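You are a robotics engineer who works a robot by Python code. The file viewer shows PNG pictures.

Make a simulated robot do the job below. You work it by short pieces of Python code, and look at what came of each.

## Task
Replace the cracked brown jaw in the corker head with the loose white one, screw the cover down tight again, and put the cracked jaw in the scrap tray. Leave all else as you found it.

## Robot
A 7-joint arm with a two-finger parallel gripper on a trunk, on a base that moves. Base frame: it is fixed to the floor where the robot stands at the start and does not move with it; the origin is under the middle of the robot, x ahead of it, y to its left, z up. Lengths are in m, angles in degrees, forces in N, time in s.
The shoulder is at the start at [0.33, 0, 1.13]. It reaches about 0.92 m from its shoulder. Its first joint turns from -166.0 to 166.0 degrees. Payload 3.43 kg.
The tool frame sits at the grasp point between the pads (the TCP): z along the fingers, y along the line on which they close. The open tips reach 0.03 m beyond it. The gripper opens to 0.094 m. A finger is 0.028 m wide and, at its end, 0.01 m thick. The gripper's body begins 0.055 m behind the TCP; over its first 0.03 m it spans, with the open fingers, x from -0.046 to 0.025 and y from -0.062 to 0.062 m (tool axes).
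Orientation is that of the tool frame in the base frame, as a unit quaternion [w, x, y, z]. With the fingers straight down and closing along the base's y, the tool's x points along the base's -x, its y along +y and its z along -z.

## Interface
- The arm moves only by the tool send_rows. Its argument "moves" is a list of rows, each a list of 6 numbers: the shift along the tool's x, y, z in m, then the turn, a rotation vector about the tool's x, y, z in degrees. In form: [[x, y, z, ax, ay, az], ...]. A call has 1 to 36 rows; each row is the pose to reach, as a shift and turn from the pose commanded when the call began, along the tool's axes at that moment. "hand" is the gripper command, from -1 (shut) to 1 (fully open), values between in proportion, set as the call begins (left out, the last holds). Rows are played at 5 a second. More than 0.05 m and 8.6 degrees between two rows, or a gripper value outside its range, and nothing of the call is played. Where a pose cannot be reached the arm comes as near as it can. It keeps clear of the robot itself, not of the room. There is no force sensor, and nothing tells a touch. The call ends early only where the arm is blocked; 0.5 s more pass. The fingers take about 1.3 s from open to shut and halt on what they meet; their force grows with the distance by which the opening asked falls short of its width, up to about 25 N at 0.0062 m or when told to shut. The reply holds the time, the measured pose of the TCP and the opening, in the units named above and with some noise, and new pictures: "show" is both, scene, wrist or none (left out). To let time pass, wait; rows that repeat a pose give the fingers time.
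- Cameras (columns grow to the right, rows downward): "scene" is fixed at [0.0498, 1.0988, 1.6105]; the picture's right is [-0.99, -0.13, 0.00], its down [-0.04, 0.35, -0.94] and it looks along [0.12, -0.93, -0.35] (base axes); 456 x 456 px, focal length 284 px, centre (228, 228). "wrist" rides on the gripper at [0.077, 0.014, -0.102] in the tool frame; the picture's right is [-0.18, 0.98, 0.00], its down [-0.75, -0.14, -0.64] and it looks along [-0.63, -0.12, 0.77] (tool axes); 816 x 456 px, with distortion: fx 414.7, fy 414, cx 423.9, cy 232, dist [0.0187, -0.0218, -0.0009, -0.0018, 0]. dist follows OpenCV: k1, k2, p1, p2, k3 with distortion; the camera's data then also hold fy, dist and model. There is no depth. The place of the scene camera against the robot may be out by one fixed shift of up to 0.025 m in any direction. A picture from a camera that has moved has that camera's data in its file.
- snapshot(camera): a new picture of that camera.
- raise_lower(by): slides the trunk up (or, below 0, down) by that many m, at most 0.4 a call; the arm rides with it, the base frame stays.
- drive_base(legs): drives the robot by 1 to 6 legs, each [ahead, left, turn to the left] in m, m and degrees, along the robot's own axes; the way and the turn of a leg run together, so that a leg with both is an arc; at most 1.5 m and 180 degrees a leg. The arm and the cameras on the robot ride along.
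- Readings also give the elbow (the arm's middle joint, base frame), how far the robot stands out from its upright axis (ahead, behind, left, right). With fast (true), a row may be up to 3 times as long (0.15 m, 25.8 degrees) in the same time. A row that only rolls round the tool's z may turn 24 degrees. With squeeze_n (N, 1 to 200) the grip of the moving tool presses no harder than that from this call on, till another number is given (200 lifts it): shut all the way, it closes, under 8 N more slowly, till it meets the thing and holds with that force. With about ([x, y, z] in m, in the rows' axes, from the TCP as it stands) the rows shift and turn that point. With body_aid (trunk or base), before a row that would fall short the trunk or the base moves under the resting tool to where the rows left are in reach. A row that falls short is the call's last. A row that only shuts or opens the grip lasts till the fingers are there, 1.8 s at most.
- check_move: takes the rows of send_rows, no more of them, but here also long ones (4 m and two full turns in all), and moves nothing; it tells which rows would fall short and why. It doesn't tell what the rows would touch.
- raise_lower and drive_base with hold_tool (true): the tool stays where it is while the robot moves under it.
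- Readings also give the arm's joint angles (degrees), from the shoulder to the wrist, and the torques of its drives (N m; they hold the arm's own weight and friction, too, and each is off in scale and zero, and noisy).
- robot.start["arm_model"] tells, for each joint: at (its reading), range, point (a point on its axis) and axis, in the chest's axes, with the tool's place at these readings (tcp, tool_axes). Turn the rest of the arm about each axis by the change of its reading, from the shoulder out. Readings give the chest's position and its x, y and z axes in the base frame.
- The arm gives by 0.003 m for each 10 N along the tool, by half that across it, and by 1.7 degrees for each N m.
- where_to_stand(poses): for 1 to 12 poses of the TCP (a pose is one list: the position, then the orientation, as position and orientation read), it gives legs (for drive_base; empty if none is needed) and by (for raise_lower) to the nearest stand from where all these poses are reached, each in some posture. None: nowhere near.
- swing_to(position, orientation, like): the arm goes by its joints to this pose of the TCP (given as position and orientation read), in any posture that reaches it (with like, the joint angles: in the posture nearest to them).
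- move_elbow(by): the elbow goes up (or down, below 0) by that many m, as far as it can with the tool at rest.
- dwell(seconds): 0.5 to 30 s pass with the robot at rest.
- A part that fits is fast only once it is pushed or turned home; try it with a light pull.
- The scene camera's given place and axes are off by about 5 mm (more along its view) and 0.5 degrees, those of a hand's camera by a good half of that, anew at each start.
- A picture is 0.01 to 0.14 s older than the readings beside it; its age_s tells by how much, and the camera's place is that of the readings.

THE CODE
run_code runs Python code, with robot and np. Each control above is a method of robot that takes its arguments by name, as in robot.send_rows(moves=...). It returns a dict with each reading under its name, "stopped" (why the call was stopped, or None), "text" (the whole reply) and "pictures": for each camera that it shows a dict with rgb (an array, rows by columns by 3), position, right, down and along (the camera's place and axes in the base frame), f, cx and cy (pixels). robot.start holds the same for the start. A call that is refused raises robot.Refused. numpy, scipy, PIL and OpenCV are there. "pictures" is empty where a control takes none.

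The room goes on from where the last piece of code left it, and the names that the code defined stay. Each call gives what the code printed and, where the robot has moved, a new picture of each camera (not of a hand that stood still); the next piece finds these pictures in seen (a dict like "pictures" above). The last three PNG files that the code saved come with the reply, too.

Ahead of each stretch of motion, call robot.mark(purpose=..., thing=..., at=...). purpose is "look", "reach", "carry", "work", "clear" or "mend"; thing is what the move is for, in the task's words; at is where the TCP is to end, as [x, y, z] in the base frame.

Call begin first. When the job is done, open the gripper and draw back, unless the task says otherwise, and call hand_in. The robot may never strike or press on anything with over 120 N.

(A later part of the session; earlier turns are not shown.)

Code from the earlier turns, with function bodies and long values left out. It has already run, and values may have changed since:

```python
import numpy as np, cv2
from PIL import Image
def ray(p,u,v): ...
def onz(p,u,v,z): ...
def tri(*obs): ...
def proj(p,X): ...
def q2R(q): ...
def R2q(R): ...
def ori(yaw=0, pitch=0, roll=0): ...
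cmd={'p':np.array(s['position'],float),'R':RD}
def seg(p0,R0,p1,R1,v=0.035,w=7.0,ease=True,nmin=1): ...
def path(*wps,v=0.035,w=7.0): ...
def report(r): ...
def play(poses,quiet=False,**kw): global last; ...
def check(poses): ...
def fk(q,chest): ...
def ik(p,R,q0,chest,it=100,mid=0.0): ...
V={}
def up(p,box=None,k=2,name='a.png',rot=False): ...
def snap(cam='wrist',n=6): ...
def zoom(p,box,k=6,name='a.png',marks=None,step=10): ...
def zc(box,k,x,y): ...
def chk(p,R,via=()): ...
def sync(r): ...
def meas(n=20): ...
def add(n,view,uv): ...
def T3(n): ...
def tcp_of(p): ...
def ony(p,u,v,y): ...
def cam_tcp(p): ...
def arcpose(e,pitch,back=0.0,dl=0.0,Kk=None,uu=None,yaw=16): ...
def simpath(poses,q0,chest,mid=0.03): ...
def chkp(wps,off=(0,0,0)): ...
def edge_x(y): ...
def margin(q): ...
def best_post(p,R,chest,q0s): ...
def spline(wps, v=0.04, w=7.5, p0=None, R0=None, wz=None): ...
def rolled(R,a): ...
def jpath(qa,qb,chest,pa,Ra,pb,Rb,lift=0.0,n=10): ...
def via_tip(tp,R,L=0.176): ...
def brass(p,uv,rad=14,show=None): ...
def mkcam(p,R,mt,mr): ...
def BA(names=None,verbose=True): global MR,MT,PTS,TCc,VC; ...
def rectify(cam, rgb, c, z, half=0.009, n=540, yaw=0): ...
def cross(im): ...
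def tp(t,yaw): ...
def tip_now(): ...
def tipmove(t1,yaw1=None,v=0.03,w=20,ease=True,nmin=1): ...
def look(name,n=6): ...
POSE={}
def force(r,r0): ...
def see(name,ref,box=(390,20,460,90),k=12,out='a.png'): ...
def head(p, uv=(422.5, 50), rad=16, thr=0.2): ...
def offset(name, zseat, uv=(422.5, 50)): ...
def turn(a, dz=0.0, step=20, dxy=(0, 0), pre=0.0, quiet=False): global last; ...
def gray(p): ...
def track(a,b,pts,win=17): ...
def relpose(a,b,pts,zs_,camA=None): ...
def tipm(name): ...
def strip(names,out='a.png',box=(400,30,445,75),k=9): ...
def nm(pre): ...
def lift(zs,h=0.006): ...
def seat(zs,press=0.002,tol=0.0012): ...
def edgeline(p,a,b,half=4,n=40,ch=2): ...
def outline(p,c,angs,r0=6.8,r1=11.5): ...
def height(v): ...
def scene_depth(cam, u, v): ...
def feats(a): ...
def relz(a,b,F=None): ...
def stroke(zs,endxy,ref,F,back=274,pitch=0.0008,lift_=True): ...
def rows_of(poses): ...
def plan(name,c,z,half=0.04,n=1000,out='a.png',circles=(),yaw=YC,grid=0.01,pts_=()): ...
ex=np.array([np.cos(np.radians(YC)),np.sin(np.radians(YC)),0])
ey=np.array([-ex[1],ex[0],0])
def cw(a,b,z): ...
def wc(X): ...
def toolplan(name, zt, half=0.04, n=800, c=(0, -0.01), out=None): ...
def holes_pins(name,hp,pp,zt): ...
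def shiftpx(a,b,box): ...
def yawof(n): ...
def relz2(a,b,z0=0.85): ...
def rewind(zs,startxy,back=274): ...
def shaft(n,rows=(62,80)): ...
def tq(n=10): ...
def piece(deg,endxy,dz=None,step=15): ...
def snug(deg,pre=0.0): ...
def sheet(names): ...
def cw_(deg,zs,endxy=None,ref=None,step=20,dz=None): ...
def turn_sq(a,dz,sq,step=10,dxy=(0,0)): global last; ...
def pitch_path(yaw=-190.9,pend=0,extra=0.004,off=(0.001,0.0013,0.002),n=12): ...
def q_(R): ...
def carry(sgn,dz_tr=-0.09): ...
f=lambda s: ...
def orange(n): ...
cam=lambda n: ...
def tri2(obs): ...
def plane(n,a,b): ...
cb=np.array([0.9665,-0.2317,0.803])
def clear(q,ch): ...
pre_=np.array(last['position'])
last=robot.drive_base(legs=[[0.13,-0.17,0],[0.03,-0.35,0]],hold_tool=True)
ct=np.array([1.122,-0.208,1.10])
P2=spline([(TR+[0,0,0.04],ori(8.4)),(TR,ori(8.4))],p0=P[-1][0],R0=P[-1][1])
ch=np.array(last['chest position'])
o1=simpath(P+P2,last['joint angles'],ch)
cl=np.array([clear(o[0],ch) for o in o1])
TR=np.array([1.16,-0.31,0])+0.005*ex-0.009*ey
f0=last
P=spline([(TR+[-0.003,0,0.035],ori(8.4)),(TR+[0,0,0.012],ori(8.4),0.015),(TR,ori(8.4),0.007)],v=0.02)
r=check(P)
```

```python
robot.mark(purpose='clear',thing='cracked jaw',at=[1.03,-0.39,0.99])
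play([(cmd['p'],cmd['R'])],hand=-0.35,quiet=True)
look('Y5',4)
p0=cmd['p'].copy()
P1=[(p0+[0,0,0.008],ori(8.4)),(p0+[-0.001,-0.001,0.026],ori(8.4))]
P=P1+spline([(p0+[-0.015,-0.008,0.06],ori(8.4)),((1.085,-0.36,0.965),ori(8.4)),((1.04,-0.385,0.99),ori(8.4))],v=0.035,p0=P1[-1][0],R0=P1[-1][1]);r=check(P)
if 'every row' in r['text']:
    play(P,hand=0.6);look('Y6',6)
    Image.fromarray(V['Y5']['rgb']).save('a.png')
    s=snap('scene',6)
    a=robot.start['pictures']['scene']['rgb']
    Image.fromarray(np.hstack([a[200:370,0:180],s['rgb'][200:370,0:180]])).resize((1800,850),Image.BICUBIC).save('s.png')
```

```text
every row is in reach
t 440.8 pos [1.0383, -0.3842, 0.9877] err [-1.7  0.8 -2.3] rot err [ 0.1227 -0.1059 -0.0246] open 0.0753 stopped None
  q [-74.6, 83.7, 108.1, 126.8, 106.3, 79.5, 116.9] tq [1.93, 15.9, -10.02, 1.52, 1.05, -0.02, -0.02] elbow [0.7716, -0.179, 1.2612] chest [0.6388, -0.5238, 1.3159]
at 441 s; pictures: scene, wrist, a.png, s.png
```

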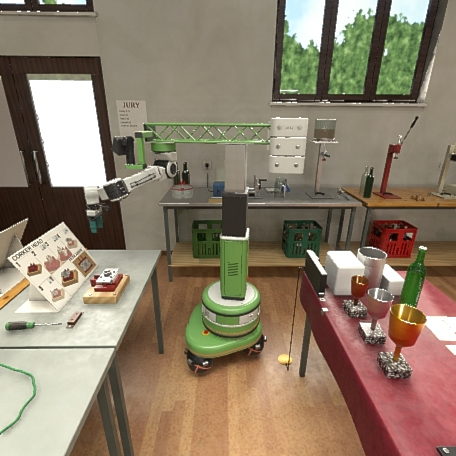

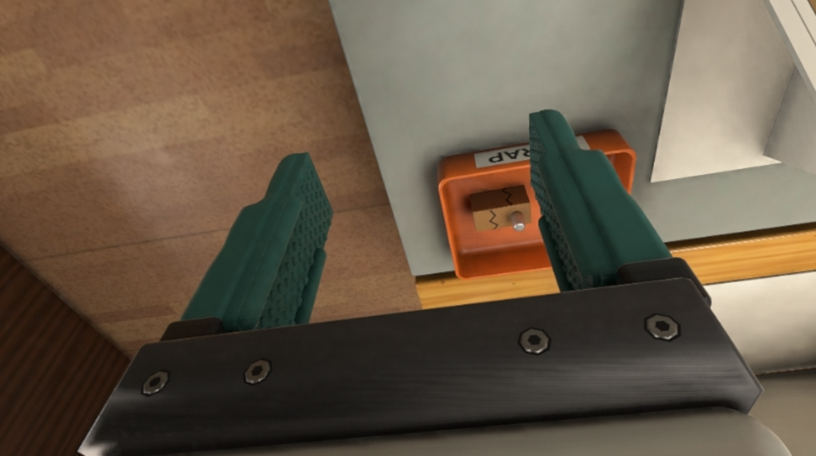

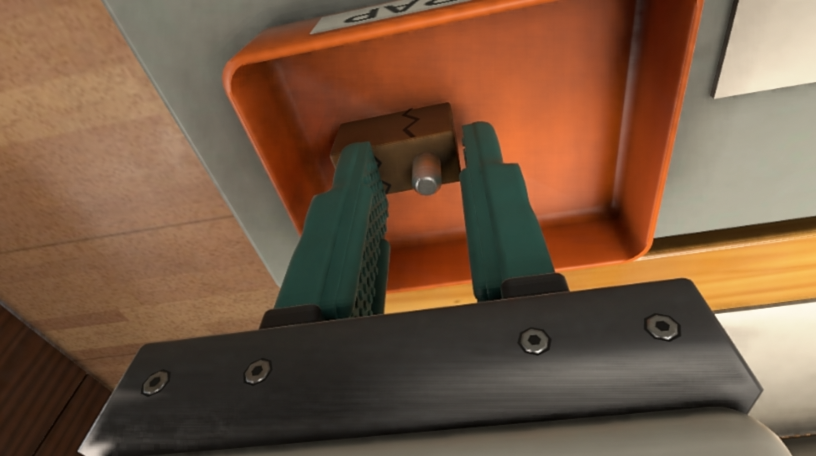

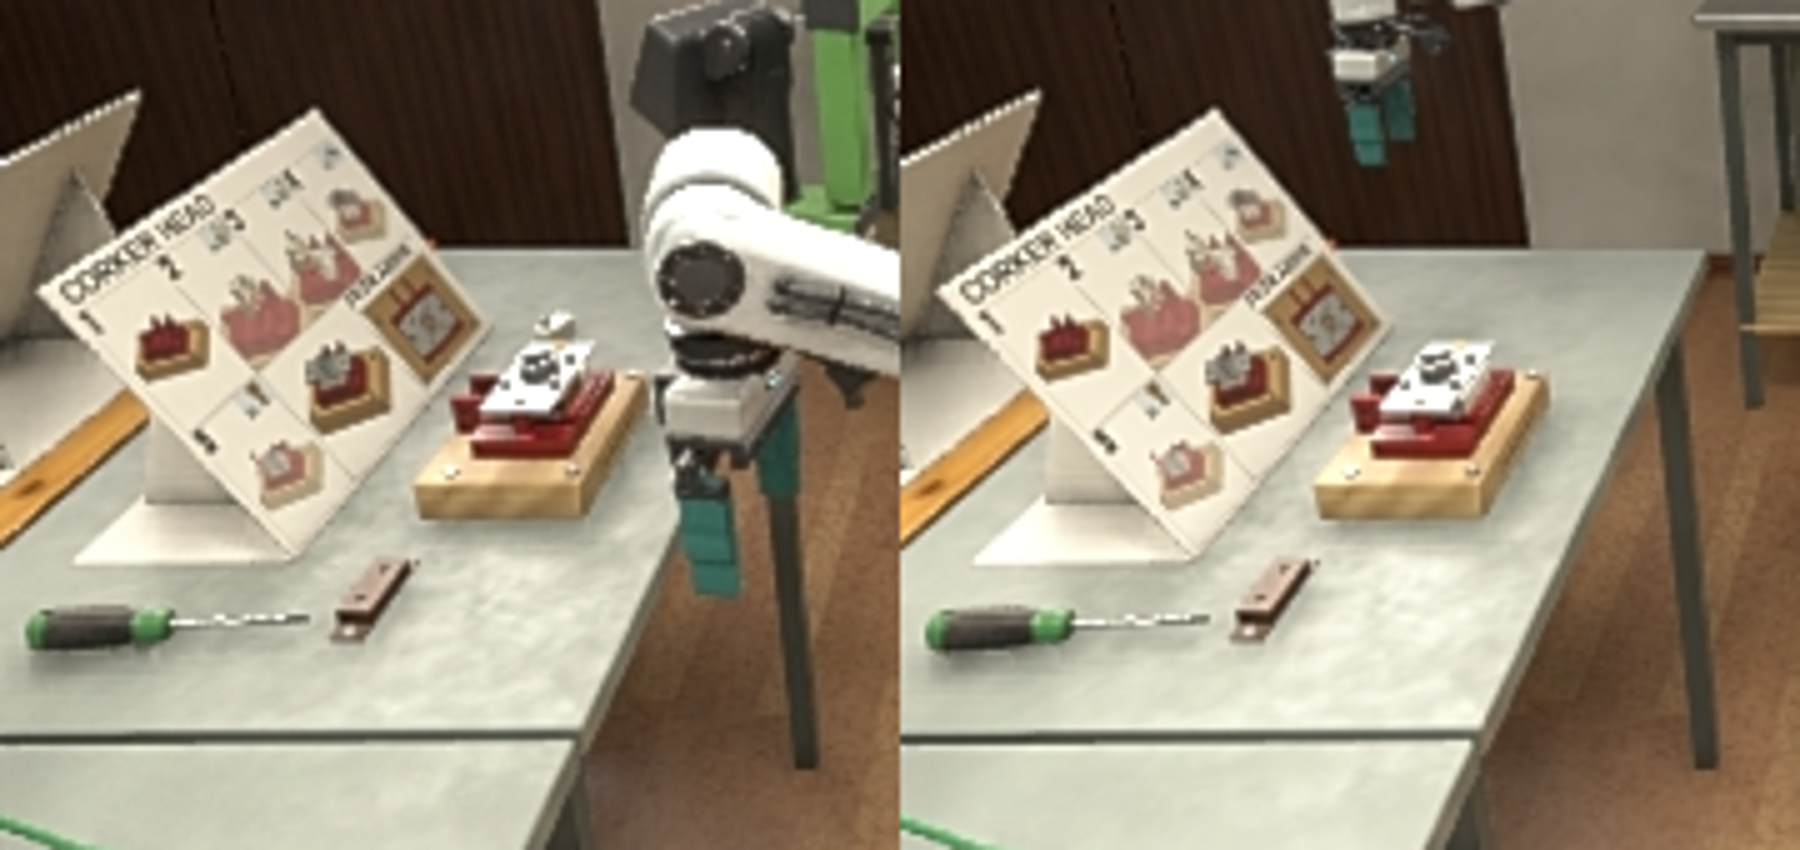

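```python
s=snap('scene',6);a=robot.start['pictures']['scene']['rgb']
A=cv2.GaussianBlur(a.astype(np.float32),(0,0),1);B=cv2.GaussianBlur(s['rgb'].astype(np.float32),(0,0),1);B*=A.mean()/B.mean()
D=np.clip(np.abs(A-B).max(2)*4,0,255).astype(np.uint8)
Image.fromarray(np.hstack([a,s['rgb'],np.dstack([D]*3)])).resize((1824,608),Image.BICUBIC).save('s.png')
```

```text
at 441 s; pictures: s.png
```

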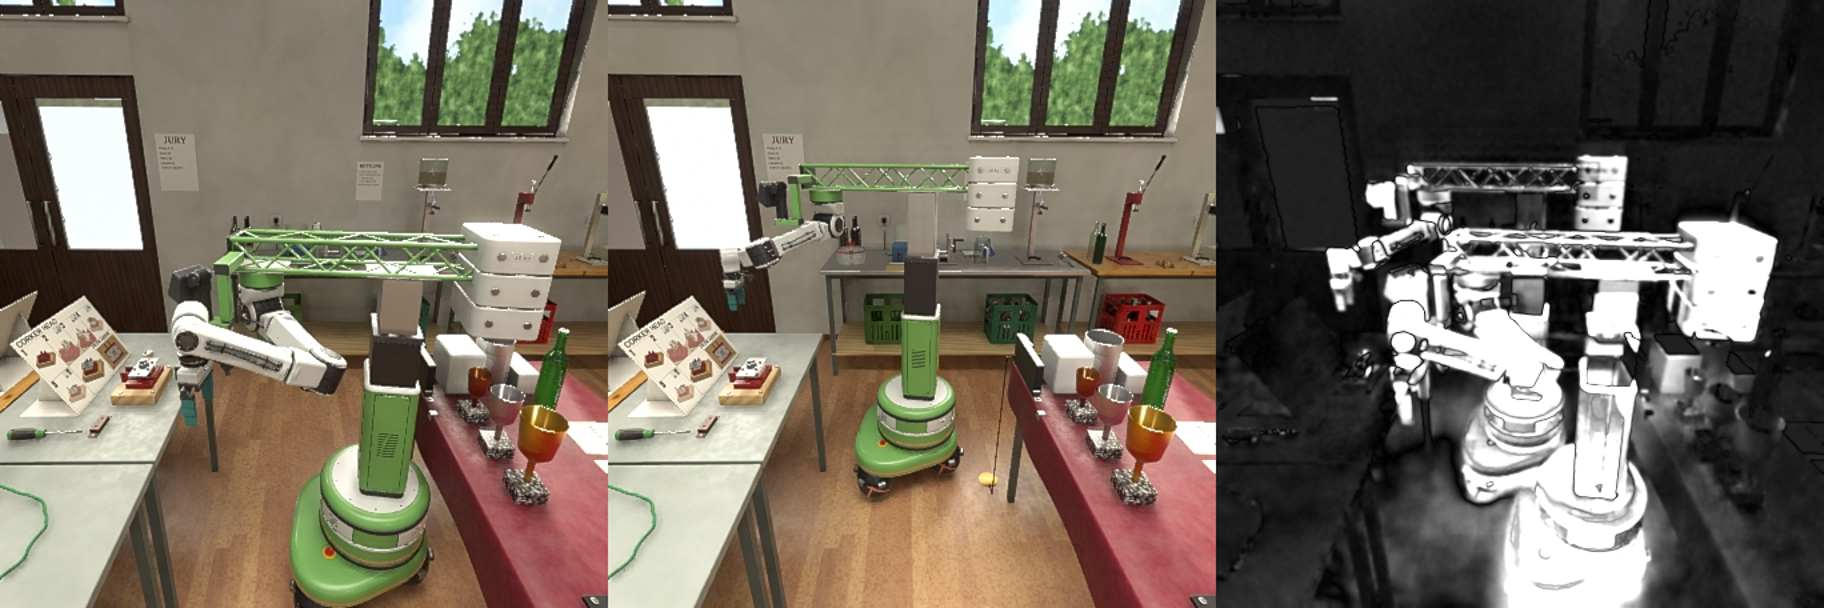

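Request:
hand_in()

```text
Handed in.
```

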